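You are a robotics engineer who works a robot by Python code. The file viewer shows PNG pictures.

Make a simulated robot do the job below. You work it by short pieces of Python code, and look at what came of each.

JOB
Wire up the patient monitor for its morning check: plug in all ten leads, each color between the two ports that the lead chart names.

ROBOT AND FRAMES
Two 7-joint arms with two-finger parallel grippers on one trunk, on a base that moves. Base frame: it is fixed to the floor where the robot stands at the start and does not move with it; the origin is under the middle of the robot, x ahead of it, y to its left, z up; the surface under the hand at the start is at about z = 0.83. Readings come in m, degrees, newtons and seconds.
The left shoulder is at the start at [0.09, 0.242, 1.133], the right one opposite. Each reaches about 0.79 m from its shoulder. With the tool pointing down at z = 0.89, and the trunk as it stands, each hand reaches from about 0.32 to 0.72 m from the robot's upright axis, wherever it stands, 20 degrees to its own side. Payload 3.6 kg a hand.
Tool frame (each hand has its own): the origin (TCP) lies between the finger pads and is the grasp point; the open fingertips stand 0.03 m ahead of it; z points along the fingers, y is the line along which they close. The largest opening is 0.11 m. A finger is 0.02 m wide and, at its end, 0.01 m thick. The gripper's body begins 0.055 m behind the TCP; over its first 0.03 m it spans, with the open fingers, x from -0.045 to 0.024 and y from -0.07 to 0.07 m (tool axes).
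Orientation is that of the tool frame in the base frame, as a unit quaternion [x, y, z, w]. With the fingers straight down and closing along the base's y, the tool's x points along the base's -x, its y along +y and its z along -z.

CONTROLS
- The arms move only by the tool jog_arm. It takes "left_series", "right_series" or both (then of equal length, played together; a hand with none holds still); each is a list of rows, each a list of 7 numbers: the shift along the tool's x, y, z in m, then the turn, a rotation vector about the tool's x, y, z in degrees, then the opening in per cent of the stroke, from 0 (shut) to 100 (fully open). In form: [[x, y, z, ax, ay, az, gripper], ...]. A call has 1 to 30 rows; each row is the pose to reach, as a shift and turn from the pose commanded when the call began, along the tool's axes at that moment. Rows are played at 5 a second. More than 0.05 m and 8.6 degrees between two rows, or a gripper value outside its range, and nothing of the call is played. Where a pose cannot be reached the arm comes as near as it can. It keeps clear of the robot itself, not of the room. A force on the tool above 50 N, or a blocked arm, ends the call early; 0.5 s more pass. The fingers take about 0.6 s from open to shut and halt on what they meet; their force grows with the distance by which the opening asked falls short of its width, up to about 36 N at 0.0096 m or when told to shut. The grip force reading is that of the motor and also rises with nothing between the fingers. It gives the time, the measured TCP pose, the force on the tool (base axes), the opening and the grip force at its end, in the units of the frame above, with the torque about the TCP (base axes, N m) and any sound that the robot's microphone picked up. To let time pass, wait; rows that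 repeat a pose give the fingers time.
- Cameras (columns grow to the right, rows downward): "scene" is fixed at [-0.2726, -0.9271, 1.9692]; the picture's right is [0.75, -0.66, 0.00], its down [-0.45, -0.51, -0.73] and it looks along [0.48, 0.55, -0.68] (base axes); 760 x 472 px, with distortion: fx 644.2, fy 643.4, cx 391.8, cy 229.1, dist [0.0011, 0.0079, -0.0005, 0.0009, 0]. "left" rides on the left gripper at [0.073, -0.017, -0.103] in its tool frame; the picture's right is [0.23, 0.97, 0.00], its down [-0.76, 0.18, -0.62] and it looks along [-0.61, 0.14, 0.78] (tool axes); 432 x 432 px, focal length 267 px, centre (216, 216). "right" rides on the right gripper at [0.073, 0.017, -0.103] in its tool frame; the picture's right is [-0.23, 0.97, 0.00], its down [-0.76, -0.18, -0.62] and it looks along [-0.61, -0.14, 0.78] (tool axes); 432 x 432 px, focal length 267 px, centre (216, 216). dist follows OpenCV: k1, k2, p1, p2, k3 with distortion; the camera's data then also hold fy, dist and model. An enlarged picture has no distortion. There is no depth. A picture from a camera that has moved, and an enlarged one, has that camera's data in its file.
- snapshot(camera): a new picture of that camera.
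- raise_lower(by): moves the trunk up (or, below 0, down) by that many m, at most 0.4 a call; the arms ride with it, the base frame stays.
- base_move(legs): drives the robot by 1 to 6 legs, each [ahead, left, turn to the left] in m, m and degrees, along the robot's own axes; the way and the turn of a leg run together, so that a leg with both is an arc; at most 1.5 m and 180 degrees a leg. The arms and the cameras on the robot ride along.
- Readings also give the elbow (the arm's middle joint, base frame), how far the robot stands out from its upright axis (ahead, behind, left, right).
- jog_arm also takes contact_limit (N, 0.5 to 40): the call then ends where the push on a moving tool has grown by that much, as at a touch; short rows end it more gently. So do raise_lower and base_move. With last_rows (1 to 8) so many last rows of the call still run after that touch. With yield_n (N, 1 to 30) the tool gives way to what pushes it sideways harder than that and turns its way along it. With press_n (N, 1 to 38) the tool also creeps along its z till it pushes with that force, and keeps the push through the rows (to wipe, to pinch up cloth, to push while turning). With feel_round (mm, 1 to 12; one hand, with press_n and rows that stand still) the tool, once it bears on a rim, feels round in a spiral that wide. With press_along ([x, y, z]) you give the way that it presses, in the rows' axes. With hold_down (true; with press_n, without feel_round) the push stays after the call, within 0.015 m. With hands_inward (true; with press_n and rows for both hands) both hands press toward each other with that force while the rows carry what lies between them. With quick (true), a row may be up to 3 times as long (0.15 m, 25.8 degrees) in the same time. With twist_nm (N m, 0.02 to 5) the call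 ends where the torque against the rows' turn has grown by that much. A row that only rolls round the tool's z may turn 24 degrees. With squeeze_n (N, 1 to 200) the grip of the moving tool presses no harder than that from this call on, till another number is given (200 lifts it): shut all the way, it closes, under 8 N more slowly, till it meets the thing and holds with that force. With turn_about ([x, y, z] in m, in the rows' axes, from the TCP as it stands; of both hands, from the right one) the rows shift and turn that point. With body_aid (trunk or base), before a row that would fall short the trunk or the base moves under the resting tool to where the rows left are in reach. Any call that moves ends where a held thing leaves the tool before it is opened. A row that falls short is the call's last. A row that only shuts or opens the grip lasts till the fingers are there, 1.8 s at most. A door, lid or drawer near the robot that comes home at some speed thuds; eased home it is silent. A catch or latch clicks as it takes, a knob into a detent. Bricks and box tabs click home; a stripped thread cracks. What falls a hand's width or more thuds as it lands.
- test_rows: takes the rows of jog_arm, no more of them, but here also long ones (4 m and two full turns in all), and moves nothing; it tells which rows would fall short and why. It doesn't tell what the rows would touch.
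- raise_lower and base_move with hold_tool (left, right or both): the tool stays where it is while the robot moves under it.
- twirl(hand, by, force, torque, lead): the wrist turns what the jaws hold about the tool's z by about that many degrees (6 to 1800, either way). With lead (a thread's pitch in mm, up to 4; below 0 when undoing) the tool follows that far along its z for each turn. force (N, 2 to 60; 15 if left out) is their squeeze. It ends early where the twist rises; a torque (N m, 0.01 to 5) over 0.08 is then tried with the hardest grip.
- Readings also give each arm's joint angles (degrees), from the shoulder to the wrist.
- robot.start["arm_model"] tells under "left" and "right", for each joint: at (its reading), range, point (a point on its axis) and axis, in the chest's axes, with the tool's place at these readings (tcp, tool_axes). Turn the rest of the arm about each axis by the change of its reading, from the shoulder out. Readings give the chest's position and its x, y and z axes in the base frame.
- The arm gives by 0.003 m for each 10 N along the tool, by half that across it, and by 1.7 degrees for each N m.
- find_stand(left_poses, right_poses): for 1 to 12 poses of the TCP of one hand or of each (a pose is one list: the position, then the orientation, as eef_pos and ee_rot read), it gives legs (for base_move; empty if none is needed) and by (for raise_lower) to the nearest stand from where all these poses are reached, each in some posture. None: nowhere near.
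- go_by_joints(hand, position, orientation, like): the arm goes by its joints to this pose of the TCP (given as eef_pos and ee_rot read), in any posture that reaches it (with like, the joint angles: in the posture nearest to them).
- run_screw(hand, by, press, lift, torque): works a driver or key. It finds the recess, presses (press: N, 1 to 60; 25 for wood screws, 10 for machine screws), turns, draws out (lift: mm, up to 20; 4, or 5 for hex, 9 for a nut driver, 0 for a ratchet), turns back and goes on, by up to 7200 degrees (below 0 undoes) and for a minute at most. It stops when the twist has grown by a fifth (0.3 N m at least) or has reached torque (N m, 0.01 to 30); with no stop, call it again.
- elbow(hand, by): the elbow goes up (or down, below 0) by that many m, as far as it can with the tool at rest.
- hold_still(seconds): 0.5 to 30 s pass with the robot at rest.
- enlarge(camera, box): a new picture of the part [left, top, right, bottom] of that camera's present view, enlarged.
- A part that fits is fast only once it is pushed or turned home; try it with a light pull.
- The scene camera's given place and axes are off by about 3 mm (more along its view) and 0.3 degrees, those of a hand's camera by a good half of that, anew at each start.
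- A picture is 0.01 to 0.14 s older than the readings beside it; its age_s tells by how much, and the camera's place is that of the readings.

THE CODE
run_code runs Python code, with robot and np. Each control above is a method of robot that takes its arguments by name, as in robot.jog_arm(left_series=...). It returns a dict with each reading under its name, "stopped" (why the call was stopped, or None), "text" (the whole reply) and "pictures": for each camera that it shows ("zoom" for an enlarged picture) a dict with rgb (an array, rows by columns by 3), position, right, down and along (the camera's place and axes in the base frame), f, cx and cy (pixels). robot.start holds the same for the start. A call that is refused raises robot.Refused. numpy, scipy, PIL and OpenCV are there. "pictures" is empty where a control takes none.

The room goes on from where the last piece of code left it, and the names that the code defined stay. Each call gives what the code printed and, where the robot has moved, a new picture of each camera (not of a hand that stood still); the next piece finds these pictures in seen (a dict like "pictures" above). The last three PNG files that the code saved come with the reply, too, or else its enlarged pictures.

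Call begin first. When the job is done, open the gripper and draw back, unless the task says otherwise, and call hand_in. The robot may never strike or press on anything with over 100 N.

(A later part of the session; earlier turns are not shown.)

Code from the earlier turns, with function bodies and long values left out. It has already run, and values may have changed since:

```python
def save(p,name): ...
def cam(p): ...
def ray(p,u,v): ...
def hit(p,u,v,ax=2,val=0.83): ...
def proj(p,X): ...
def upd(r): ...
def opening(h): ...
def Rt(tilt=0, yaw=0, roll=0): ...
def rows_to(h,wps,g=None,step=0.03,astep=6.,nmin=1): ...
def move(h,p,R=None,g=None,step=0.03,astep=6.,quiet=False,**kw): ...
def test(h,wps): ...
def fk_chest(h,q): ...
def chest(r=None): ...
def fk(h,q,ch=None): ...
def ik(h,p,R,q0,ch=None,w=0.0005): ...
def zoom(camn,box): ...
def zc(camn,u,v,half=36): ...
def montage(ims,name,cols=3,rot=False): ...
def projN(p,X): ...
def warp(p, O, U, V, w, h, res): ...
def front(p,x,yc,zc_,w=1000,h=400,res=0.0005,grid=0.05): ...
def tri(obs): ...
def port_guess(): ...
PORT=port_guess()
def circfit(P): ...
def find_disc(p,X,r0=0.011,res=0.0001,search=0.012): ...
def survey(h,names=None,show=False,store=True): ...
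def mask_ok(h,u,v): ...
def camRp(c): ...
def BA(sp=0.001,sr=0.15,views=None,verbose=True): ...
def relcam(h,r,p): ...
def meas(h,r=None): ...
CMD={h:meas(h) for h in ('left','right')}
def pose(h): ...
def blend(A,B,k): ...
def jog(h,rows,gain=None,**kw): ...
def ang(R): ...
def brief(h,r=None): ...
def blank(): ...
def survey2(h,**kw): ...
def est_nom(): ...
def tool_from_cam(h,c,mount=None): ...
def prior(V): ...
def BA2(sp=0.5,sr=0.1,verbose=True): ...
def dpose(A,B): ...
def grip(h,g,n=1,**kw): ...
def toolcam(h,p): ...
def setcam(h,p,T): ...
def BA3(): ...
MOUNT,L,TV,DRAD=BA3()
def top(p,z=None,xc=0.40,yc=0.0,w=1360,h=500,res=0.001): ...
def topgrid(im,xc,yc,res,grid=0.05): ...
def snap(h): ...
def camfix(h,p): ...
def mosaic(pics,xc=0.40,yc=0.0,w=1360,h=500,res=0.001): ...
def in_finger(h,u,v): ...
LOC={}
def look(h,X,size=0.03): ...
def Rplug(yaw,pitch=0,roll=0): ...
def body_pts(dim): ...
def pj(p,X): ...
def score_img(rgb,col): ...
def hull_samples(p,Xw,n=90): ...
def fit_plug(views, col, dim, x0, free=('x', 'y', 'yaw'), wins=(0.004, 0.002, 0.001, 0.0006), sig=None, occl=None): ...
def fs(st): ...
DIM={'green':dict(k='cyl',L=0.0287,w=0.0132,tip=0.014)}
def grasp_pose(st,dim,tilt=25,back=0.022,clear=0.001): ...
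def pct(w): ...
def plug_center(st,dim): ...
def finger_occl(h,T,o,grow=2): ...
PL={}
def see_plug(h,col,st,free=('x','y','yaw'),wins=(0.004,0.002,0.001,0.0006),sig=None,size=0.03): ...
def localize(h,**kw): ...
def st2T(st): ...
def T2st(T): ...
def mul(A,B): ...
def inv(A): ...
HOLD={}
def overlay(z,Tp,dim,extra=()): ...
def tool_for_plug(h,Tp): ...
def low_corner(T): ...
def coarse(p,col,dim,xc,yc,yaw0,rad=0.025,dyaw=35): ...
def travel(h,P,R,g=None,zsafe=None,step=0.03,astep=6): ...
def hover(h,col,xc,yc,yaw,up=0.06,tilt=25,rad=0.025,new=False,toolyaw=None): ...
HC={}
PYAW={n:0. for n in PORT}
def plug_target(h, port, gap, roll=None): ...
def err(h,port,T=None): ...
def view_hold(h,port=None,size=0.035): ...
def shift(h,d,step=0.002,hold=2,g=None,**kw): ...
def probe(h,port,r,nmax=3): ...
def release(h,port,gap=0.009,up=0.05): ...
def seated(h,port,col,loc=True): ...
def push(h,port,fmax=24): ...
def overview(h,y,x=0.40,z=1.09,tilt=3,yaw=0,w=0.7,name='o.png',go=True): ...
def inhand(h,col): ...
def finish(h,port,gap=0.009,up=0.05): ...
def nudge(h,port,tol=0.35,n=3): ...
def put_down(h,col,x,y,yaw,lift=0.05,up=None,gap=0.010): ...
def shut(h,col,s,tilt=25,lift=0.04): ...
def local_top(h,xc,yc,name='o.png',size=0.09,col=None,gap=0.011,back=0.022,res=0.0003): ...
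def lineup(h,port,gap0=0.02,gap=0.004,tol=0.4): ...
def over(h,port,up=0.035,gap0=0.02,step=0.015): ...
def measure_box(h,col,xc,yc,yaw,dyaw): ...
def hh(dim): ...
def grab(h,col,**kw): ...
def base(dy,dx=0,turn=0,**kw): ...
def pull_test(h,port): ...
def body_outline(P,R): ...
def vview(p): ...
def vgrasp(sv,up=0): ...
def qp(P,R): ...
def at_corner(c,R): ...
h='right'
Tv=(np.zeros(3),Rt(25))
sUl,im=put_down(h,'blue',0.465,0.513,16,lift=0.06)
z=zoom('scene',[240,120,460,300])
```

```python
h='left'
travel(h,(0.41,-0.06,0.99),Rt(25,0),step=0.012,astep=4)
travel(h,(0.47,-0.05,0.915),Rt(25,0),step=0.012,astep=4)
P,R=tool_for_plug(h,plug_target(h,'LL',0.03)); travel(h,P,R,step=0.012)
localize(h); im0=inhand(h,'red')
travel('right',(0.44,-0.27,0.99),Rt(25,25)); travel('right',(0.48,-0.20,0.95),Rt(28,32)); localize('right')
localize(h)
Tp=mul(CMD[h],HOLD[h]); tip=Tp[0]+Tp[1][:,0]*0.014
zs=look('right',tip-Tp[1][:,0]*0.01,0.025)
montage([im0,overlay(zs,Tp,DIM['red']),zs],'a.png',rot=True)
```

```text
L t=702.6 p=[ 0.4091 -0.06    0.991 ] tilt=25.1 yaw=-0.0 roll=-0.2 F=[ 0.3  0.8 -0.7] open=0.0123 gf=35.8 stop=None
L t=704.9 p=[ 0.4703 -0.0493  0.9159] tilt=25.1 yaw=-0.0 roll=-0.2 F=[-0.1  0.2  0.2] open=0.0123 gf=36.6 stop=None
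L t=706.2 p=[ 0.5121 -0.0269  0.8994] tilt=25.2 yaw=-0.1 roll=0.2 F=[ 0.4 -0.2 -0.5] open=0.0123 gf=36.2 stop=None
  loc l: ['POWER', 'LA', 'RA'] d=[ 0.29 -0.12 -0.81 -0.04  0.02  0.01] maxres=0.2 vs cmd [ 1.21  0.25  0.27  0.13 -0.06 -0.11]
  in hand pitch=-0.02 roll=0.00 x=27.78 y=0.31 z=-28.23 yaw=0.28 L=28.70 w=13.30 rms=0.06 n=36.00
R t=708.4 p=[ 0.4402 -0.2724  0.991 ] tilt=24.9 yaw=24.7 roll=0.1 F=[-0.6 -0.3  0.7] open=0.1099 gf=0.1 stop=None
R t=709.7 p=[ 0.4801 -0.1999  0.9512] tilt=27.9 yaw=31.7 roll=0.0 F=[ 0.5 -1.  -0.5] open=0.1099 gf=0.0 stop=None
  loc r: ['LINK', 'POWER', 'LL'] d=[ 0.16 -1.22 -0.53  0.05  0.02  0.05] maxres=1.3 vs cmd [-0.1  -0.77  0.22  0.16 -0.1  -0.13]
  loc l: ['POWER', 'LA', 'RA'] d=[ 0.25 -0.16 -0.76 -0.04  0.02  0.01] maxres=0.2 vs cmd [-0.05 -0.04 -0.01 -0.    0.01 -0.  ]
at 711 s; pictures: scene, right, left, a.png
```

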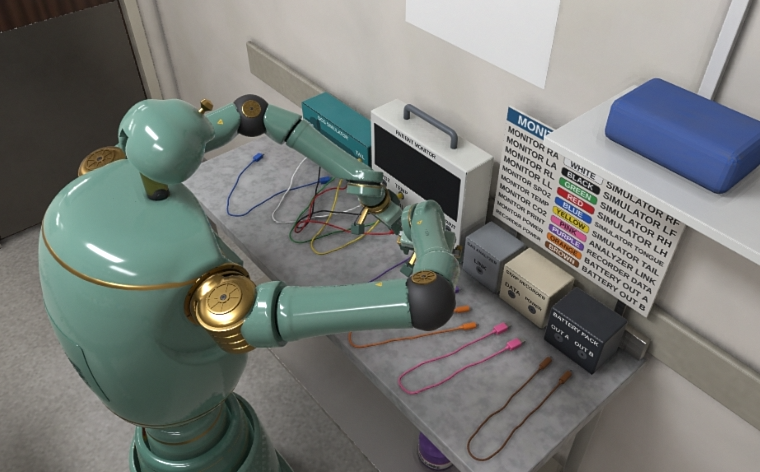

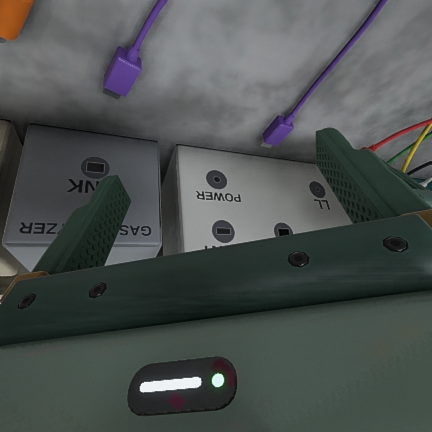

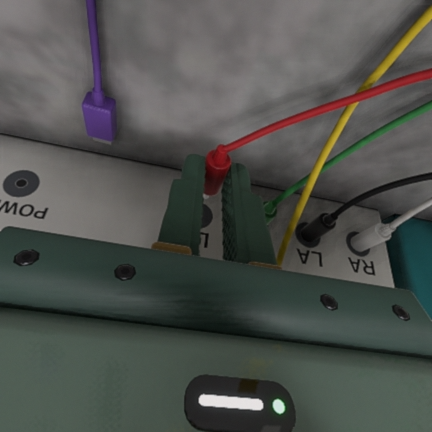

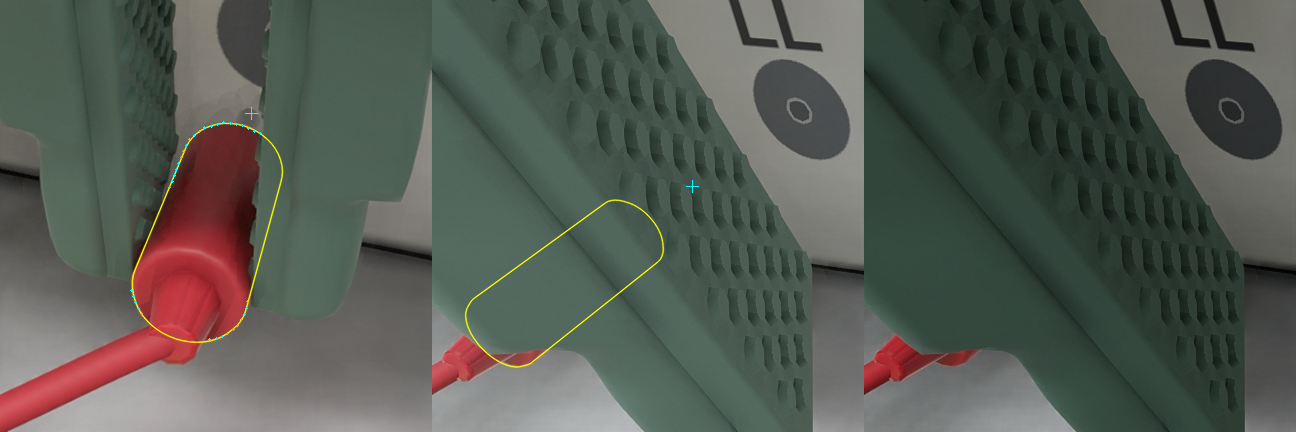

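```python
grip('right',10,3); localize('right')
zs=look('right',tip-Tp[1][:,0]*0.016,0.032)
montage([overlay(zs,Tp,DIM['red']),zs],'a.png',rot=True)
```

```text
loc r: ['LINK', 'POWER', 'LL', 'RL'] d=[-0.85 -1.23  0.52  0.    0.    0.06] maxres=0.9 vs cmd [-0.3  -0.09  0.16  0.01  0.12 -0.05]
at 713 s; pictures: scene, right, a.png
```

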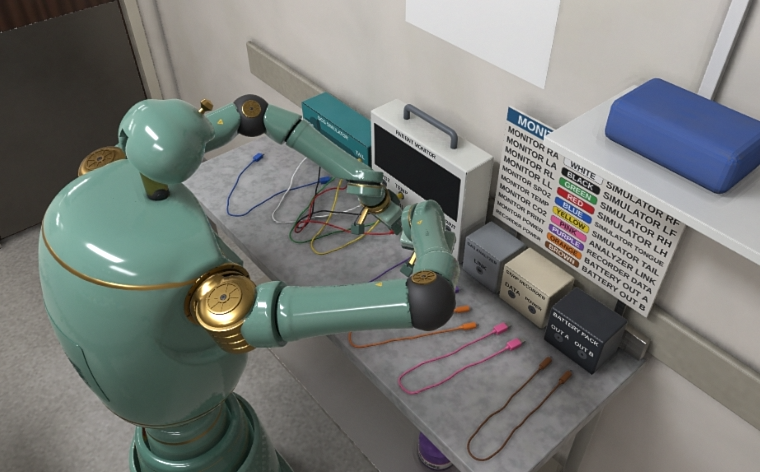

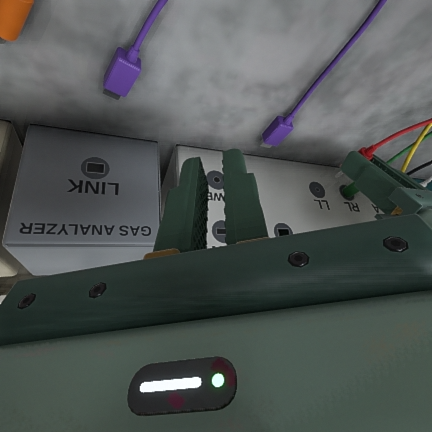

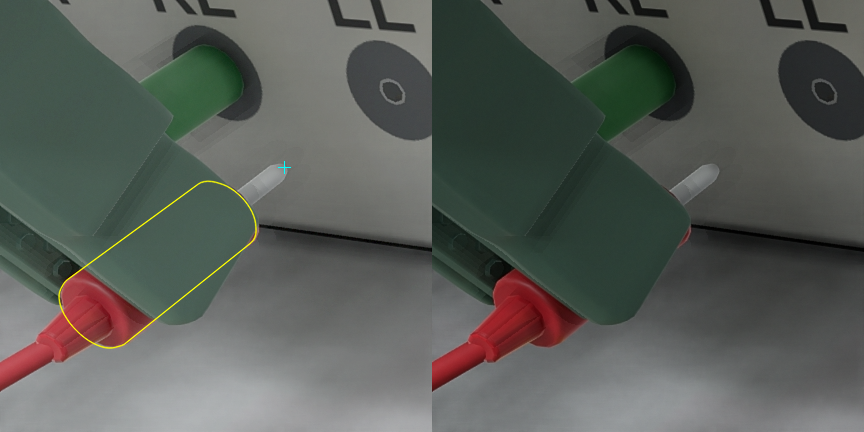

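```python
travel('right',(0.40,-0.33,1.03),Rt(22,5),g=100)
ims=lineup('left','LL'); montage(ims,'b.png',rot=True)
e=err('left','LL')
if np.hypot(e[1],e[2])<0.8: ok=finish('left','LL')
```

```text
R t=714.2 p=[ 0.3995 -0.3304  1.0298] tilt=22.1 yaw=5.4 roll=0.1 F=[-0.8  0.6  1.4] open=0.1098 gf=0.0 stop=None
L t=714.7 p=[ 0.5201 -0.0275  0.8984] tilt=24.7 yaw=-0.0 roll=-0.2 F=[-0.1  0.7 -0.7] open=0.0122 gf=36.4 stop=None
  loc l: ['POWER', 'LA', 'RA'] d=[ 0.56 -0.25 -0.69 -0.03  0.01 -0.01] maxres=0.2 vs cmd [-0.91 -0.53 -0.25 -0.15  0.23  0.21]
  in hand pitch=-0.08 roll=0.00 x=27.80 y=0.31 z=-28.27 yaw=0.33 L=28.70 w=13.30 rms=0.06 n=36.00
  err [-21.    -0.44  -0.48   0.26  -0.29  -0.15]
  loc l: ['LA', 'RA'] d=[ 0.55 -1.04 -0.37 -0.03  0.   -0.04] maxres=0.2 vs cmd [ 0.18 -0.33  0.16  0.21  0.08 -0.22]
  err [-3.86 -0.39  0.1  -0.22 -0.08  0.21]
  loc l: ['LA', 'RA'] d=[ 0.7  -0.18  0.13 -0.01 -0.01 -0.04] maxres=0.4 vs cmd [ 0.1   0.88 -0.45  0.03 -0.   -0.02]
  err [-3.76  0.77 -0.42 -0.24 -0.08  0.24]
  loc l: ['LA', 'RA'] d=[-0.05 -0.02 -0.31 -0.02  0.01  0.  ] maxres=0.3 vs cmd [ 0.06 -0.34 -0.02  0.01  0.06  0.01]
  err [-3.73 -0.09 -0.19 -0.23 -0.14  0.24]
L t=718.7 p=[ 0.5388 -0.0266  0.8982] tilt=25.0 yaw=-0.5 roll=0.3 F=[-0.9  0.1 -0.1] open=0.0122 gf=35.9 stop=None
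  F [-2.0, 0.1, -0.2] cmd 4.0 true [ 2.77  0.07 -0.21 -0.2  -0.14  0.28] 1 None
  F [-2.4, 0.7, -0.3] cmd 7.0 true [ 5.73 -0.25  0.09 -0.27 -0.35  0.25] 1 None
  F [-4.9, 0.6, 1.6] cmd 10.0 true [ 8.14  0.05 -0.13 -0.06 -0.33  0.26] 2 None
  F [-8.0, 1.5, 1.2] cmd 12.0 true [ 8.86  0.11 -0.15 -0.14 -0.44  0.25] 2 None
  F [-10.1, 2.6, 1.6] cmd 14.0 true [ 9.42 -0.12  0.12 -0.1  -0.69  0.19] 2 None
  F [-9.1, 0.1, 0.7] cmd 16.0 true [12.22 -0.05  0.02 -0.17 -0.54  0.23] 3 None
  > heard: snap
  F [-9.3, 1.1, -1.0] cmd 18.0 true [14.17  0.02 -0.07 -0.11 -0.72  0.23] 3 None
  F [-14.7, 2.5, 1.1] cmd 20.0 true [14.09 -0.02  0.12 -0.03 -0.77  0.12] 3 None
depth 14.09 F 14.7 snap True
  F [-3.0, -0.2, -0.6] cmd 14.39 true [14.18 -0.01 -0.07 -0.01 -0.19  0.08] 3 None
  F [3.4, -0.1, -2.2] cmd 12.39 true [13.96 -0.04  0.08 -0.21  0.18  0.  ] 3 None
  F [-10.7, 2.8, 0.5] cmd 18.89 true [13.95 -0.06  0.08 -0.05 -0.54  0.1 ] 2 None
  F [-1.9, -0.7, -1.0] cmd 14.89 true [14.2   0.07  0.   -0.05 -0.05  0.06] 3 None
pull ok True
L t=732.9 p=[ 0.555  -0.0278  0.8988] tilt=25.1 yaw=-0.3 roll=0.1 F=[ 0.1 -0.5  1.1] open=0.0221 gf=0.0 stop=None
L t=734.9 p=[ 0.5349 -0.0279  0.9495] tilt=25.1 yaw=-0.3 roll=0.1 F=[ 0.1  0.3 -0.4] open=0.0221 gf=0.1 stop=None
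  loc l: ['CO2', 'SPO2', 'POWER', 'LL', 'RL'] d=[ 0.66  0.13 -0.77  0.01  0.04 -0.05] maxres=0.8 vs cmd [-0.26  0.3   0.24 -0.2  -0.03  0.17]
  seated LL red front-port mm [0.79 0.09 0.  ] pitch=0.84 roll=0.00 x=584.25 y=-27.21 z=869.40 yaw=-0.26 L=28.70 w=13.30 rms=0.04 n=76.00
at 735 s; pictures: scene, right, left, b.png, a.png
```

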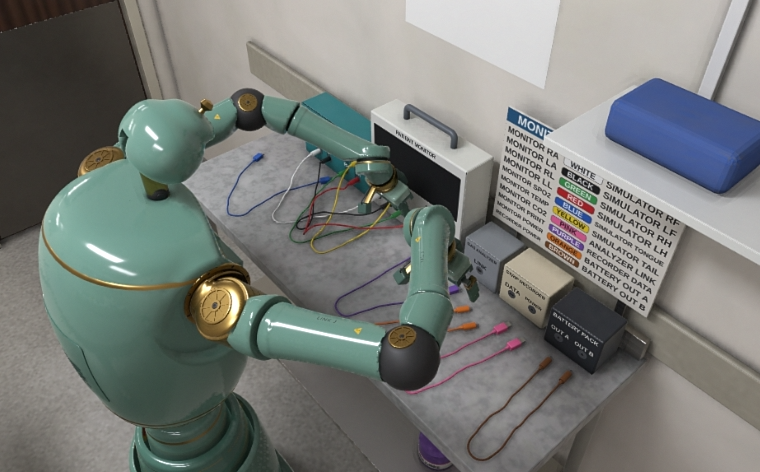

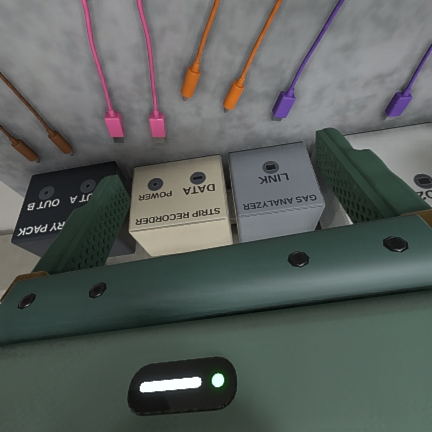

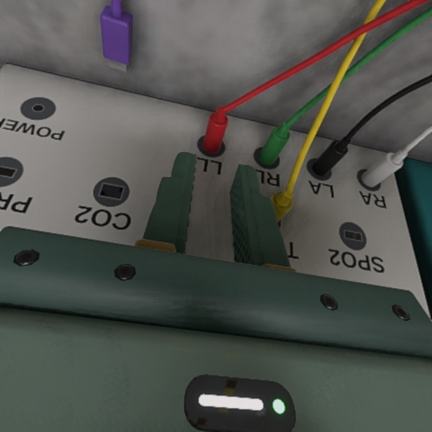

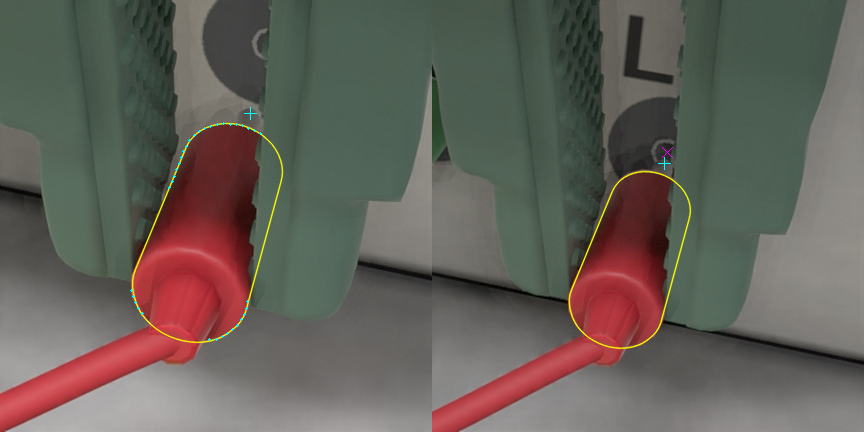

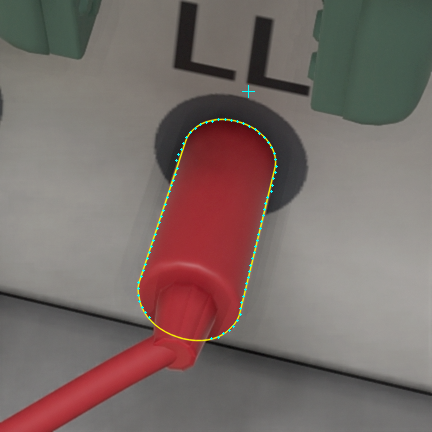

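```python
travel('left',(0.45,0.0,1.06),Rt(18,0),g=100)
base(0.17)
p=overview('left',0.36,x=0.39,z=1.1,tilt=4)
```

```text
L t=736.9 p=[ 0.4495 -0.0001  1.0596] tilt=18.5 yaw=-0.2 roll=0.0 F=[ 0.2 -0.8  0.4] open=0.1094 gf=0.0 stop=None
base [-0.1002, 0.167, 0.4] None
R t=739.2 p=[ 0.4007 -0.1579  1.0278] tilt=22.1 yaw=5.6 roll=0.1 F=[-0.7  1.  -0.7] open=0.1098 gf=0.1 stop=None
L t=739.2 p=[0.4487 0.1712 1.0605] tilt=18.2 yaw=-0.1 roll=-0.1 F=[ 0.  -0.1  0.3] open=0.1094 gf=0.1 stop=None
L t=741.0 p=[0.3902 0.3596 1.0985] tilt=4.1 yaw=-0.0 roll=-0.1 F=[ 0.1  0.2 -0.1] open=0.1094 gf=0.0 stop=None
at 741 s; pictures: scene, right, left, o.png
```

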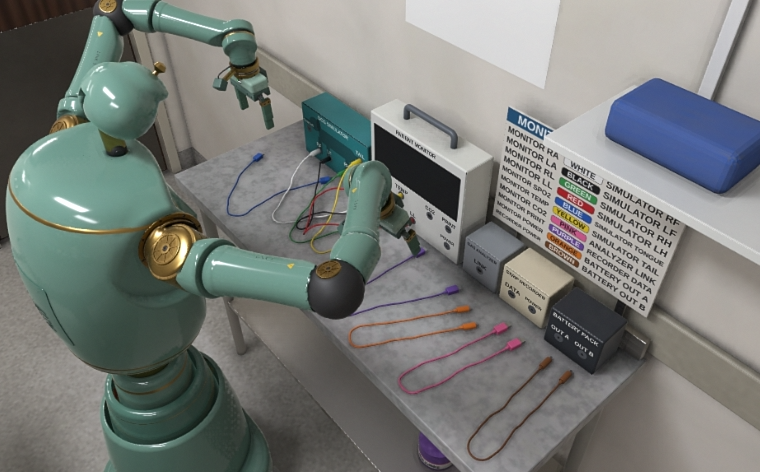

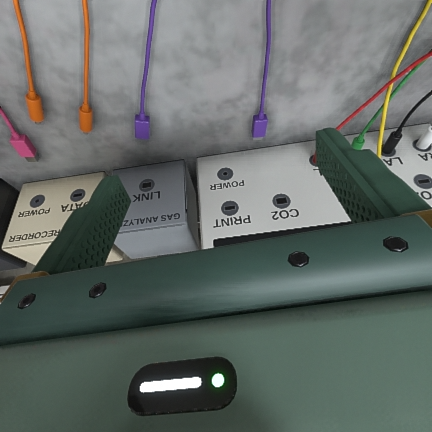

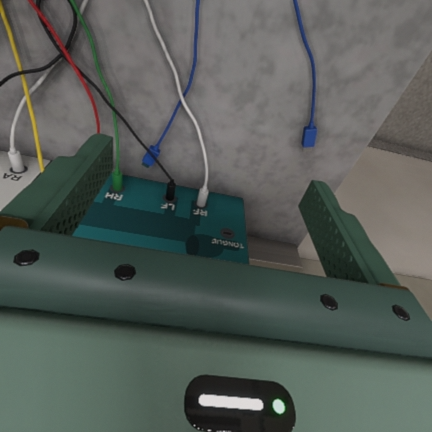

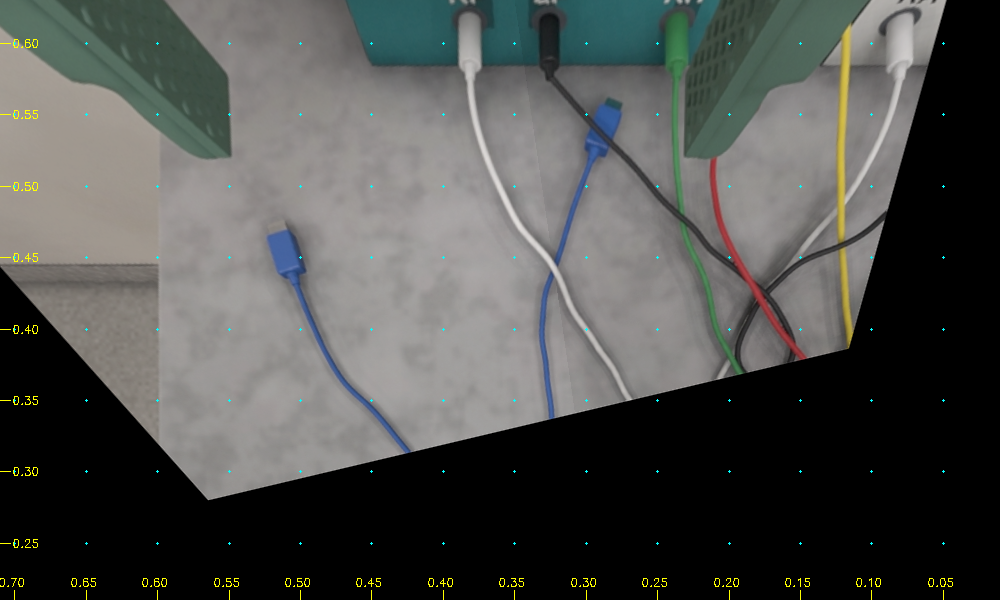

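```python
def plug_target(h,port,gap,roll=None):
    dim=DIM[HC[h]['col']]; s=HC[h]['st']
    ro=s['roll'] if dim['k']=='cyl' else 0
    Rp=Rplug(PYAW[port],0,ro+HC[h].get('roll',0))
    return PORT[port]+[0,0,dim.get('dz',0)]-Rp[:,0]*(gap+dim['tip']),Rp
def err(h,port,T=None):
    dim=DIM[HC[h]['col']]; Tp=mul(T or CMD[h],HOLD[h]); tip=Tp[0]+Tp[1][:,0]*dim['tip']; Rw=Rplug(PYAW[port])
    s=T2st((np.zeros(3),Rw.T@Tp[1])); return np.r_[Rw.T@(tip-PORT[port]-[0,0,dim.get('dz',0)])*1e3,s['yaw'],s['pitch'],s['roll']].round(2)
for c in ('blue','purple'): DIM[c]['dz']=-0.0008
def shut(h,col,s,tilt=25,lift=0.04):
    dim=DIM[col]; R=CMD[h][1]
    localize(h); s3,im1,z=see_plug(h,col,s,free=('x','y','z','yaw'),wins=(0.002,0.001,0.0006),sig=dict(x=0.15,z=0.5))
    Tv=(np.zeros(3),Rt(tilt)); to=lambda q:T2st(mul(Tv,mul(inv(CMD[h]),st2T(q))))
    sv=to(s3); s0=to(s); print('  before shut',fs(sv),'| expected x,z',round(s0['x']*1e3,2),round(s0['z']*1e3,2))
    if abs(sv['y'])>0.003: raise RuntimeError('not centred')
    # slide along the line of sight to the point that agrees best with the hover measure
    c=Tv[1]@MOUNT[h][1]; p=np.array([sv['x'],sv['y'],sv['z']]); d=(p-c)/np.linalg.norm(p-c)
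    t=(np.array([s0['x'],sv['y'],s0['z']])-p)@d*(0.85 if dim['k']=='box' else 0.6); p=p+t*d
    sv.update(x=p[0],z=p[2],y=0.00025 if h=='left' else -0.00025,yaw=0,roll=0); HOLD[h]=mul(inv(Tv),st2T(sv)); HC[h]=dict(col=col,tilt=tilt,x=p[0])
    grip(h,0,3); brief(h); HC[h]['open']=opening(h)
    move(h,CMD[h][0]+[0,0,lift],R,step=0.012); localize(h); im2=inhand(h,col)
    return [im1,im2]
def inhand(h,col):
    dim=DIM[col]; T=LOC[h]['T']; tilt=HC[h]['tilt']
    Tv=(np.zeros(3),Rt(tilt)); s0=T2st(mul(Tv,HOLD[h])); Tp=mul(T,HOLD[h])
    z=look(h,Tp[0]-Tp[1][:,0]*(dim['L']/2-0.002),0.027); zv=setcam(h,z,Tv)
    kw=dict(wins=(0.002,0.001,0.0006,0.0004),occl=finger_occl(h,Tv,opening(h)+0.001,grow=1))
    s1,_=fit_plug([zv],col,dim,s0,free=('x','y','z','yaw','pitch'),sig=dict(x=0.4,y=0.5,z=1,yaw=0.4,pitch=0.6),**kw)
    s0.update(pitch=0,yaw=0)
    s,ims=fit_plug([zv],col,dim,s0,free=('y','z','yaw','pitch'),sig=dict(y=0.5,z=1,yaw=0.2,pitch=0.4),**kw)
    print('  in hand',fs(s),'| free x',round(s1['x']*1e3,2)); HOLD[h]=mul(inv(Tv),st2T(s)); HC[h]['st']=s
    return ims[0]
h='left'
s,im=hover(h,'blue',0.451,0.509,17,rad=0.015)
ims=grab(h,'blue',back=0.0215,lift=0.07)
travel(h,(0.49,0.44,0.955),Rt(25,5),step=0.012)
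ims2=lineup(h,'TONGUE')
montage(ims+ims2,'a.png',rot=True,cols=4)
```

```text
L t=743.5 p=[0.4372 0.5058 0.9219] tilt=24.9 yaw=17.2 roll=0.1 F=[-0.5 -0.3  0.6] open=0.0291 gf=0.2 stop=None
  loc l: [] d=[0. 0. 0. 0. 0. 0.] maxres=0.0 vs cmd [ 0.18  0.23  0.2  -0.03  0.08 -0.04]
  plug blue pitch=0.00 roll=0.00 x=463.59 y=511.89 z=835.60 yaw=17.63 L=27.50 w=16.50 h=12.70 rms=0.10 n=72.00
L t=747.4 p=[0.4393 0.5053 0.8617] tilt=24.7 yaw=17.7 roll=0.0 F=[-0.8  0.1 -1. ] open=0.0270 gf=0.0 stop=None
  loc l: [] d=[0. 0. 0. 0. 0. 0.] maxres=0.0 vs cmd [-0.28  0.96  0.09 -0.03  0.28  0.05]
  plug blue pitch=0.00 roll=0.00 x=464.96 y=510.92 z=835.15 yaw=16.77 L=27.50 w=16.50 h=12.70 rms=0.09 n=61.00
  before shut x=26.13 y=-1.34 z=-26.87 yaw=-0.86 pitch=-0.00 roll=-0.00 | expected x,z 25.12 -26.42
L t=748.9 p=[0.4396 0.5067 0.8622] tilt=24.7 yaw=17.7 roll=0.0 F=[-0.6 -0.2 -0.5] open=0.0155 gf=36.0 stop=None
L t=750.5 p=[0.4387 0.5061 0.9328] tilt=24.8 yaw=17.6 roll=0.1 F=[ 0.4 -0.5 -0.1] open=0.0155 gf=35.9 stop=None
  loc l: [] d=[0. 0. 0. 0. 0. 0.] maxres=0.0 vs cmd [-0.56  0.66  0.35  0.04  0.18  0.03]
  in hand pitch=-0.03 roll=0.00 x=25.35 y=0.21 z=-26.05 yaw=-0.73 L=27.50 w=16.50 h=12.70 rms=0.06 n=34.00 | free x 25.25
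L t=753.1 p=[0.4896 0.4415 0.9559] tilt=24.8 yaw=4.9 roll=-0.1 F=[0.7 0.2 0. ] open=0.0154 gf=36.0 stop=None
L t=754.1 p=[0.5286 0.4224 0.95  ] tilt=25.2 yaw=0.9 roll=-0.2 F=[ 0.4 -0.3  0.1] open=0.0154 gf=36.3 stop=None
  loc l: ['RF', 'LF'] d=[-0.44  1.23 -0.38  0.05  0.02 -0.  ] maxres=0.6 vs cmd [ 0.32  1.83 -0.65 -0.13 -0.11  0.04]
  in hand pitch=-0.17 roll=-0.00 x=25.35 y=0.27 z=-26.01 yaw=-0.37 L=27.50 w=16.50 h=12.70 rms=0.05 n=34.00 | free x 25.47
  err [-19.68   2.09  -0.53   0.44   0.01  -0.18]
  loc l: ['RF', 'LF'] d=[ 0.18  1.42  0.24  0.04 -0.01  0.01] maxres=0.6 vs cmd [ 0.3  -0.67  0.91  0.57  0.08  0.06]
  err [-3.74 -0.38  0.87  0.06 -0.08  0.57]
  loc l: ['RF', 'LF'] d=[-0.4   1.17  0.07  0.03  0.01 -0.01] maxres=0.9 vs cmd [ 0.05  0.42 -0.25 -0.03  0.04 -0.01]
  err [-3.71  0.29 -0.02  0.05 -0.12  0.55]
L t=757.1 p=[0.5453 0.4208 0.9499] tilt=25.1 yaw=0.5 roll=0.6 F=[-0.1  0.   0.5] open=0.0154 gf=36.0 stop=None
at 757 s; pictures: scene, left, a.png
```

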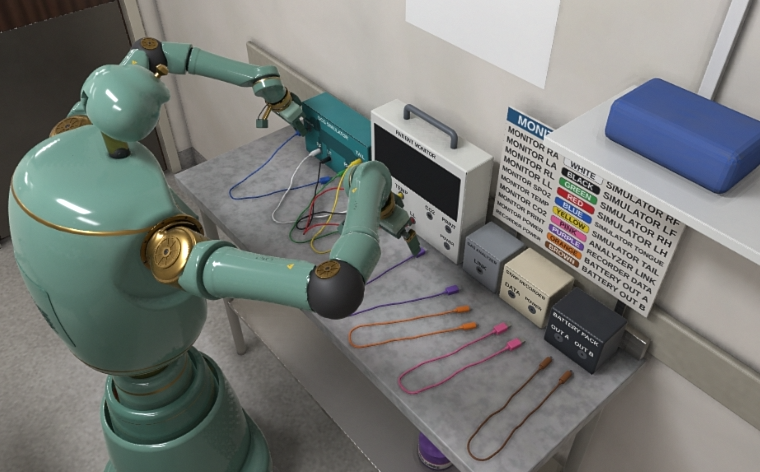

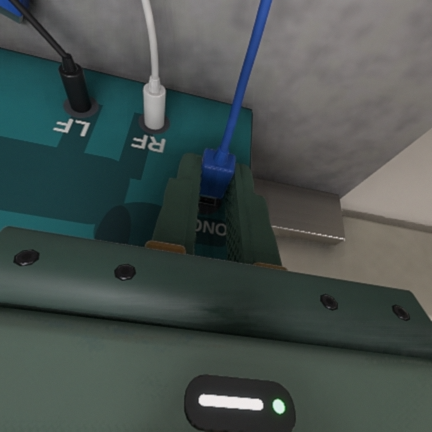

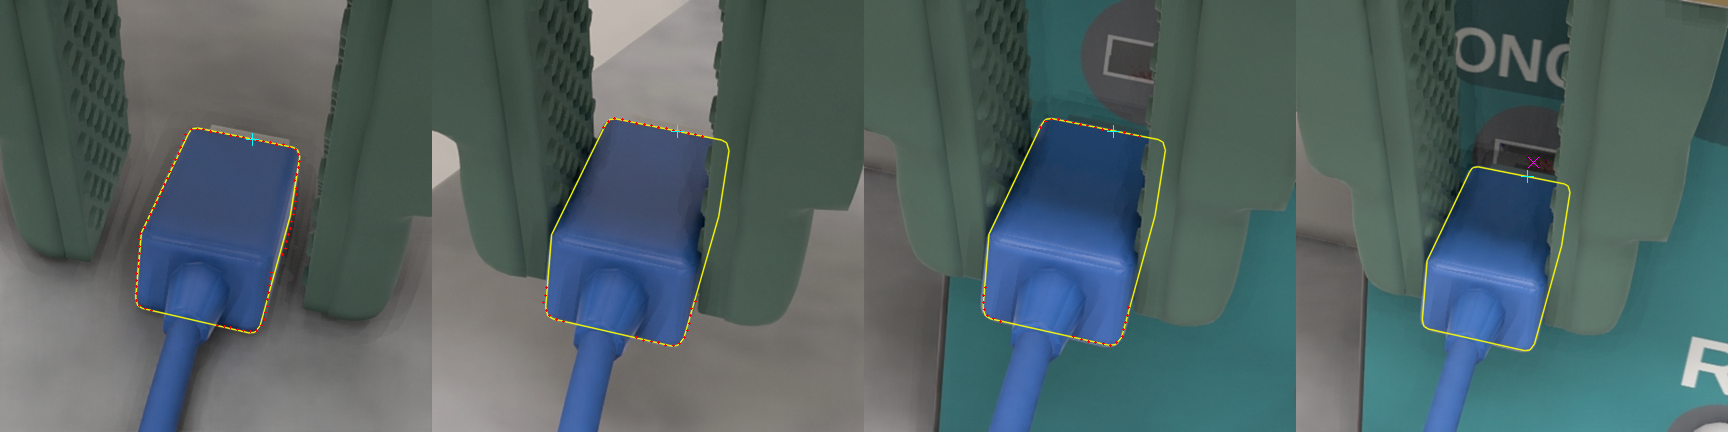

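```python
ok=finish('left','TONGUE',gap=0.01)
print(ok)
```

```text
F [-2.2, -0.2, 0.5] cmd 4.0 true [ 2.26  0.39  0.33  0.08 -0.23  0.6 ] 2 None
  F [-6.7, -0.2, 2.0] cmd 7.0 true [ 4.01  0.01 -0.09  0.01 -0.32  0.46] 2 None
  F [-7.8, -0.4, 2.4] cmd 9.0 true [ 4.96 -0.01 -0.04  0.04 -0.52  0.47] 2 None
  F [-10.3, -0.2, 1.4] cmd 11.0 true [ 5.16  0.04  0.34  0.16 -0.66  0.5 ] 2 None
  > heard: snap
  F [-8.9, 0.4, 1.6] cmd 13.0 true [ 8.47  0.02  0.28 -0.01 -0.62  0.54] 2 None
  F [-11.3, 0.5, 2.5] cmd 15.0 true [10.09 -0.09 -0.19 -0.01 -0.63  0.52] 2 None
  F [-13.5, 0.3, 1.1] cmd 17.0 true [10.33 -0.2  -0.17 -0.01 -0.81  0.57] 2 None
depth 10.33 F 13.5 snap True
  F [-2.0, -0.8, 0.8] cmd 10.63 true [10.    0.   -0.01  0.05 -0.13  0.21] 2 None
  F [5.5, -0.4, 0.6] cmd 8.63 true [10.2  -0.2  -0.13  0.04  0.23  0.32] 2 None
  F [-11.0, 1.4, 1.9] cmd 15.13 true [10.27 -0.16 -0.07 -0.   -0.76  0.31] 2 None
  F [-1.5, 0.9, 0.9] cmd 11.13 true [10.42 -0.14 -0.26 -0.05 -0.22  0.25] 2 None
pull ok True
L t=770.5 p=[0.56   0.4198 0.949 ] tilt=25.0 yaw=0.3 roll=0.3 F=[-1.  -0.2  0.6] open=0.0266 gf=0.1 stop=None
L t=772.4 p=[0.5389 0.419  0.9992] tilt=25.1 yaw=0.3 roll=0.3 F=[-0.1  0.8  0.5] open=0.0266 gf=0.1 stop=None
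  loc l: ['TONGUE', 'RF', 'LF'] d=[-0.16  1.46  0.76  0.03  0.01 -0.  ] maxres=0.6 vs cmd [-0.07 -0.3  -0.92 -0.31  0.07 -0.07]
  seated TONGUE blue front-port mm [-0.32  0.07  0.  ] pitch=-0.43 roll=0.00 x=583.39 y=422.29 z=924.69 yaw=0.46 L=27.50 w=16.50 h=12.70 rms=0.12 n=60.00
True
at 773 s; pictures: scene, left, a.png
```

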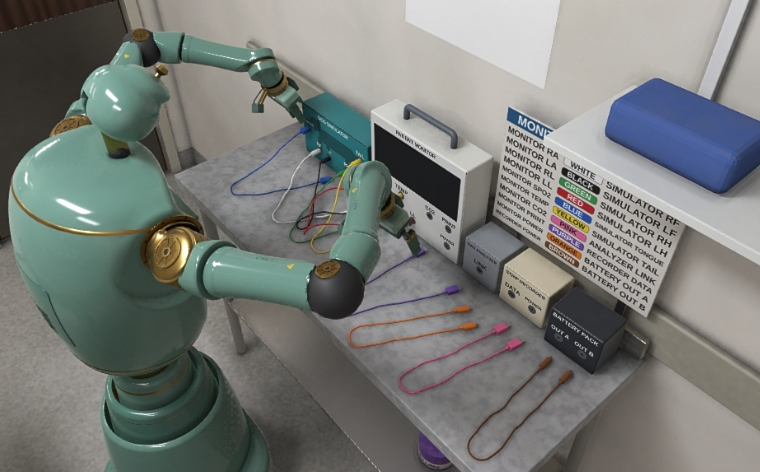

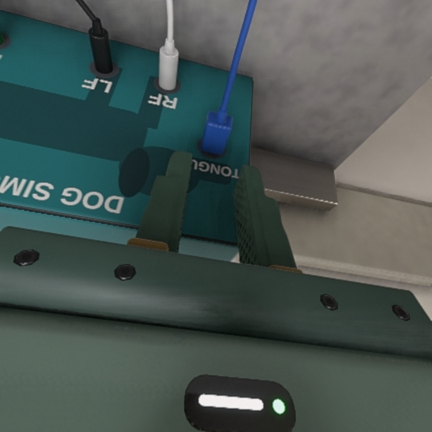

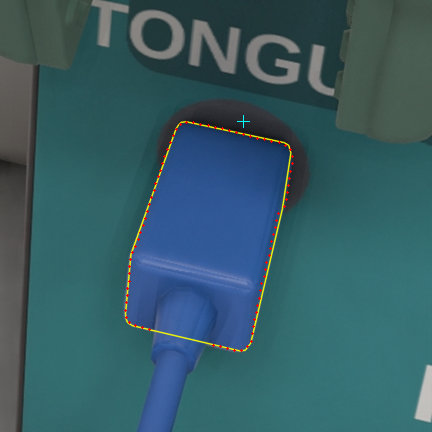

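```python
h='left'
travel(h,(0.46,0.40,1.03),Rt(25,0))
s,im=hover(h,'blue',0.541,0.287,-13,up=0.085,rad=0.015)
print(fs(s))
montage([im],'a.png',rot=True)
local_top(h,0.535,0.287,size=0.075,col='blue',back=0.0215,res=0.00022)
```

```text
L t=774.0 p=[0.4589 0.4008 1.029 ] tilt=25.4 yaw=0.1 roll=0.1 F=[-1.1  1.3 -0.9] open=0.0266 gf=0.2 stop=None
L t=775.6 p=[0.5296 0.2887 0.9478] tilt=24.6 yaw=-12.8 roll=0.1 F=[-0.8 -0.1 -0.6] open=0.0299 gf=0.1 stop=None
  loc l: ['LF', 'RF', 'LH'] d=[ 0.06  0.76  0.39  0.02 -0.01  0.04] maxres=0.4 vs cmd [-0.06  0.35  0.99 -0.04  0.12  0.05]
  plug blue pitch=0.00 roll=0.00 x=548.41 y=284.61 z=835.60 yaw=-21.36 L=27.50 w=16.50 h=12.70 rms=0.09 n=63.00
pitch=0.00 roll=0.00 x=548.41 y=284.61 z=835.60 yaw=-21.36 L=27.50 w=16.50 h=12.70 rms=0.09 n=63.00
at 776 s; pictures: scene, left, a.png, o.png
```

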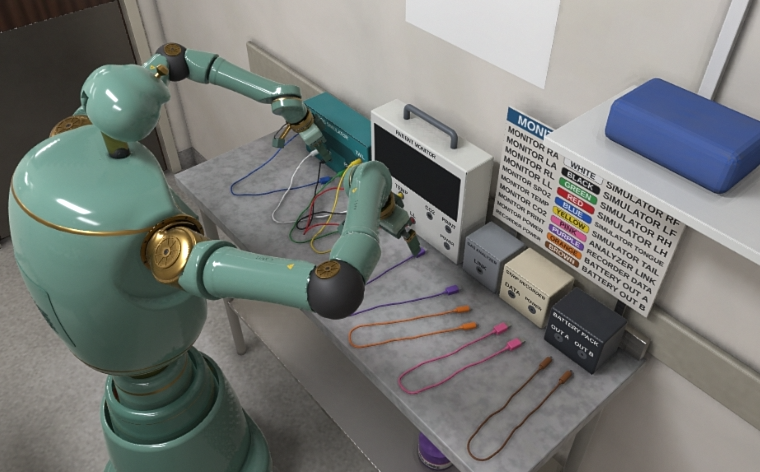

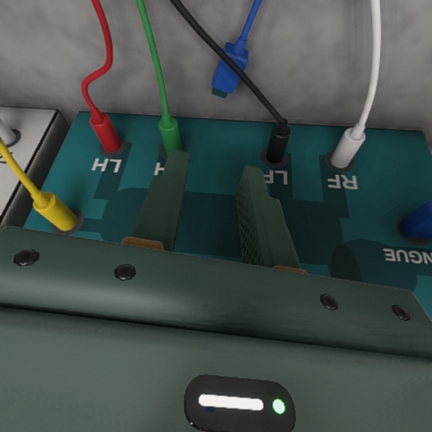

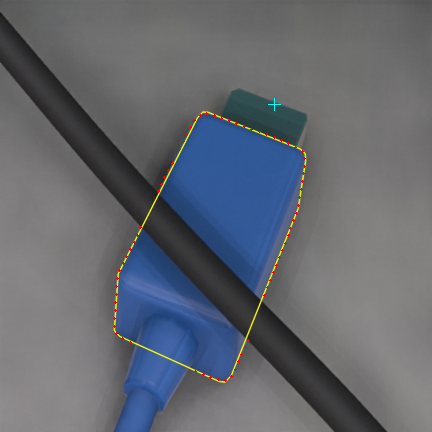

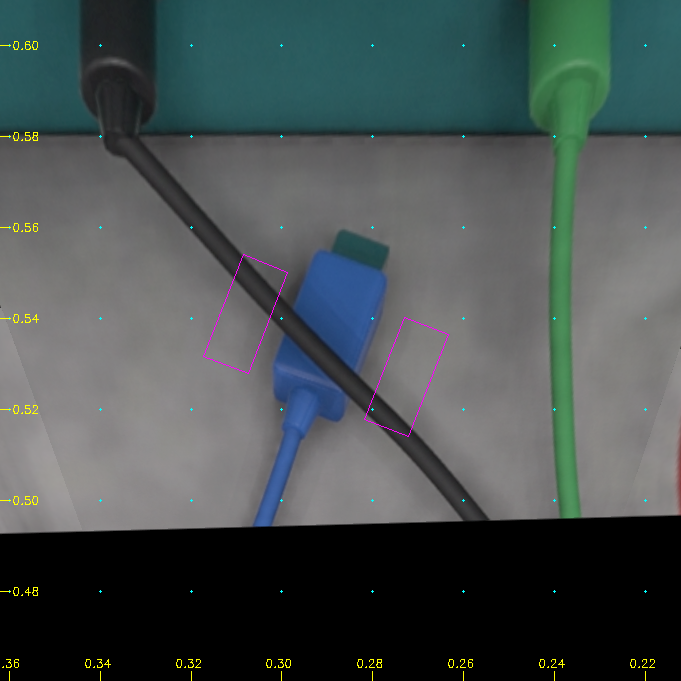

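```python
h='left'; s=PL[h]; dim=DIM['blue']
for yw in (-21,-18,-15):
    P,R=grasp_pose(dict(s,yaw=s['yaw']),dim,25,0.0215,0.0009)
    c=P+R@np.array([0.01,0,0.03]); R2=Rt(25,yw); P2=at_corner(c,R2)
    print(yw,test(h,[(P2+[0.008,0,0.06],R2),(P2,R2)])[:200])
print(robot.hold_still(seconds=0.5)['text'][:1200])
```

```text
-21 every row is in reach
-18 every row is in reach
-15 every row is in reach
time_s: 776.6
left_eef_pos: [0.5294, 0.289, 0.9481]
left_ee_rot: [0.11, 0.97, -0.025, 0.214]
left_force: [-0.1, 0.7, -0.7]
left_mean force: [0.45, -0.16, 0.08]
left_moment: [0.01, -0.02, -0.01]
left_opening: 0.0299
left_grasp_force: 0.0
left_joint angles: [113.4, 24.9, -114.6, 85.7, -114.1, 64.9, -145.7]
left_elbow: [0.272, 0.5223, 1.2036]
right_eef_pos: [0.4007, -0.1586, 1.0287]
right_ee_rot: [-0.048, 0.98, 0.01, 0.191]
right_force: [0.3, -0.4, 0.2]
right_mean force: [-0.47, 0.25, 0.12]
right_moment: [0.01, -0.01, -0.03]
right_opening: 0.1098
right_grasp_force: 0.1
right_joint angles: [136.8, 68.4, -121.8, 118.2, -116.4, 82.9, -160.1]
right_elbow: [0.1114, -0.3528, 1.2172]
trunk travel left (down, up): [-0.264, 0.499]
robot x, y, heading: [-0.1005, 0.1699, 0.9]
stands out: [0.656, 0.293, 0.425, 0.596]
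chest position: [-0.0341, 0.1688, 1.1514]
chest axes: [[0.9833, 0.008, -0.1818], [-0.0081, 1.0, 0.0001], [0.1818, 0.0014, 0.9833]]
at 777 s; pictures: scene
```

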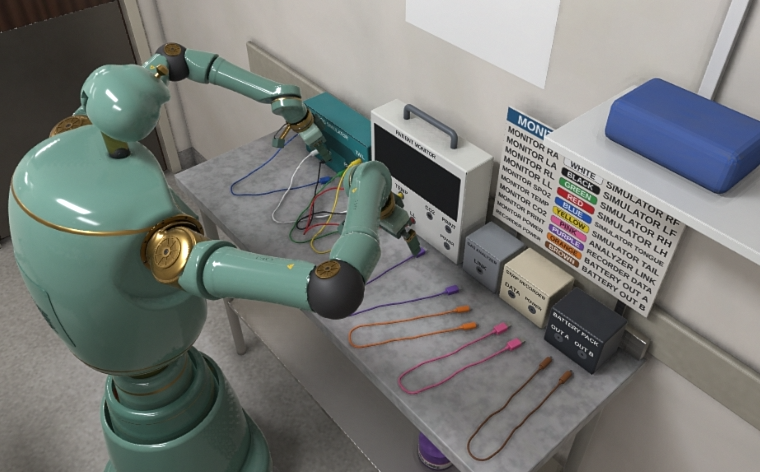

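```python
h='left'; s=PL[h]; dim=DIM['blue']
P,R=grasp_pose(s,dim,25,0.0215,0.0009)
c=P+R@np.array([0.01,0,0.03]); R2=Rt(25,-19); P2=at_corner(c,R2); fw=Rplug(-19)[:,0]
move(h,P2+fw*0.007+[0,0,0.06],R2,g=pct(dim['w']+0.011),step=0.012)
localize(h); s,im0,_=see_plug(h,'blue',s); PL[h]=s
r=move(h,P2+fw*0.007+[0,0,0.022],R2,step=0.006,gain=0,contact_limit=4)
localize(h); im1=look(h,c+[0,0,0.02],0.05)['rgb']
r=move(h,P2+[0,0,0.016],R2,step=0.004,gain=0,contact_limit=4)
localize(h); im2=look(h,c+[0,0,0.015],0.05)['rgb']
montage([im0,im1,im2],'a.png',rot=True,cols=3)
```

```text
L t=777.5 p=[0.532  0.2905 0.9204] tilt=25.2 yaw=-19.2 roll=0.2 F=[ 0.1 -0.1  0. ] open=0.0278 gf=0.2 stop=None
  loc l: ['LF', 'RF', 'LH'] d=[-0.79  1.01  0.72  0.    0.    0.02] maxres=0.4 vs cmd [-0.51  0.01 -0.65  0.06 -0.18 -0.01]
  plug blue pitch=0.00 roll=0.00 x=548.61 y=284.80 z=835.60 yaw=-20.48 L=27.50 w=16.50 h=12.70 rms=0.07 n=56.00
L t=780.0 p=[0.5324 0.291  0.8847] tilt=25.2 yaw=-19.1 roll=0.1 F=[ 0.2 -0.8 -0.3] open=0.0278 gf=0.1 stop=None
  loc l: ['RF'] d=[-0.22  0.66  0.16  0.01 -0.    0.02] maxres=0.2 vs cmd [-0.2  -0.47  0.22  0.03 -0.14 -0.06]
L t=781.7 p=[0.5259 0.2929 0.8776] tilt=25.2 yaw=-19.1 roll=0.1 F=[ 0.  -0.1  0.2] open=0.0278 gf=0.1 stop=None
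  loc l: ['RF'] d=[-0.57  0.54 -0.35 -0.01  0.01  0.03] maxres=0.8 vs cmd [ 0.97  0.12 -0.4   0.04 -0.13 -0.04]
at 782 s; pictures: scene, left, a.png
```

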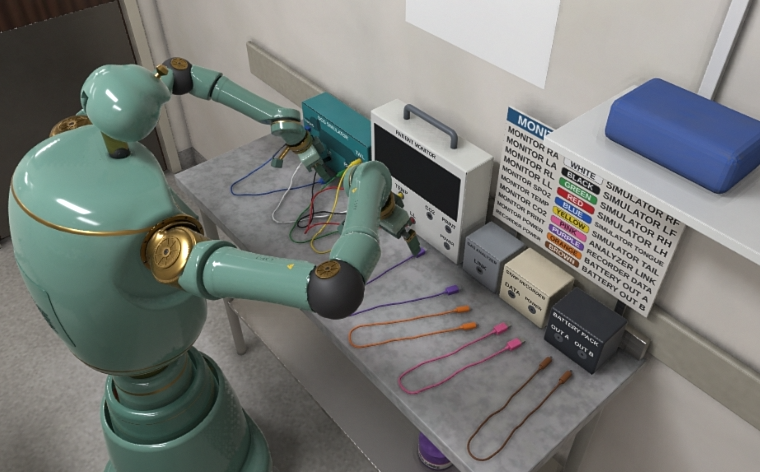

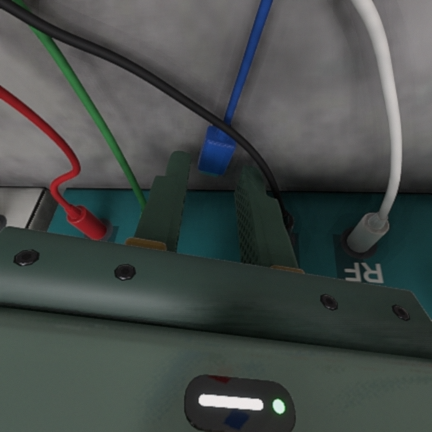

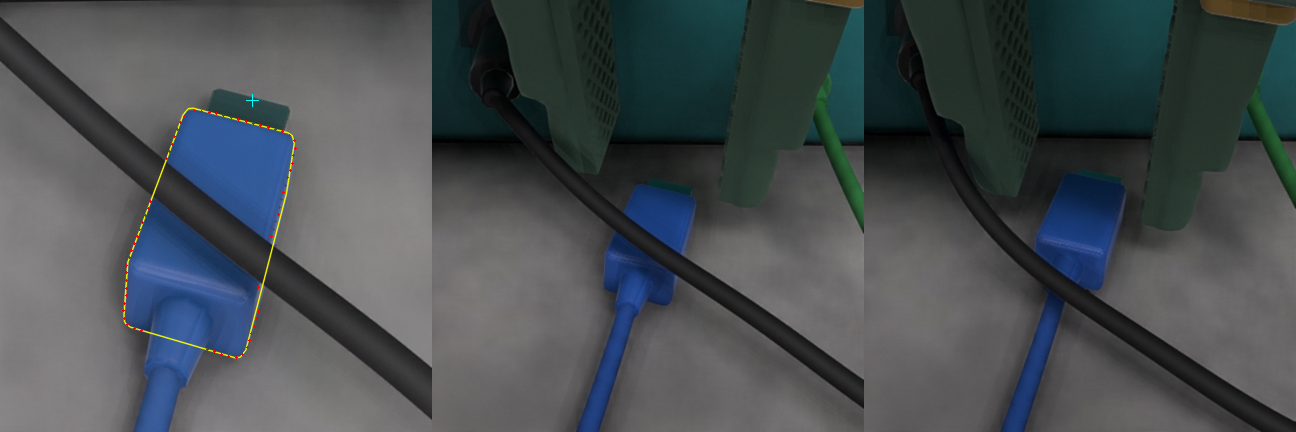

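```python
r=move(h,P2,R2,step=0.004,gain=0,contact_limit=4)
if not r['stopped'] and r['left_force'][2]<2.8:
    ims=shut(h,'blue',s,25,lift=0.012)
    montage(ims,'a.png',rot=True)
```

```text
L t=783.5 p=[0.5257 0.2925 0.8623] tilt=24.9 yaw=-19.1 roll=-0.4 F=[-0.2 -0.2  0.1] open=0.0280 gf=0.0 stop=None
  loc l: [] d=[0. 0. 0. 0. 0. 0.] maxres=0.0 vs cmd [ 0.68 -1.54 -0.25 -0.33  0.21 -0.11]
  plug blue pitch=0.00 roll=0.00 x=548.63 y=285.12 z=835.83 yaw=-21.64 L=27.50 w=16.50 h=12.70 rms=0.09 n=63.00
  before shut x=25.14 y=-0.33 z=-26.19 yaw=-2.64 pitch=-0.00 roll=-0.00 | expected x,z 25.22 -26.42
L t=785.0 p=[0.5253 0.293  0.8619] tilt=24.9 yaw=-19.1 roll=-0.4 F=[ 0.  -1.7  1.1] open=0.0158 gf=36.3 stop=None
L t=785.9 p=[0.5245 0.2919 0.875 ] tilt=24.9 yaw=-19.1 roll=-0.4 F=[ 0.2 -0.4  1.1] open=0.0157 gf=36.0 stop=None
  loc l: ['RF'] d=[-0.3   0.65 -0.27 -0.01  0.01  0.02] maxres=0.2 vs cmd [-0.81 -0.48  0.3  -0.32  0.26 -0.06]
  in hand pitch=-1.69 roll=0.00 x=25.27 y=0.40 z=-25.58 yaw=0.98 L=27.50 w=16.50 h=12.70 rms=0.03 n=31.00 | free x 25.22
at 786 s; pictures: scene, left, a.png
```

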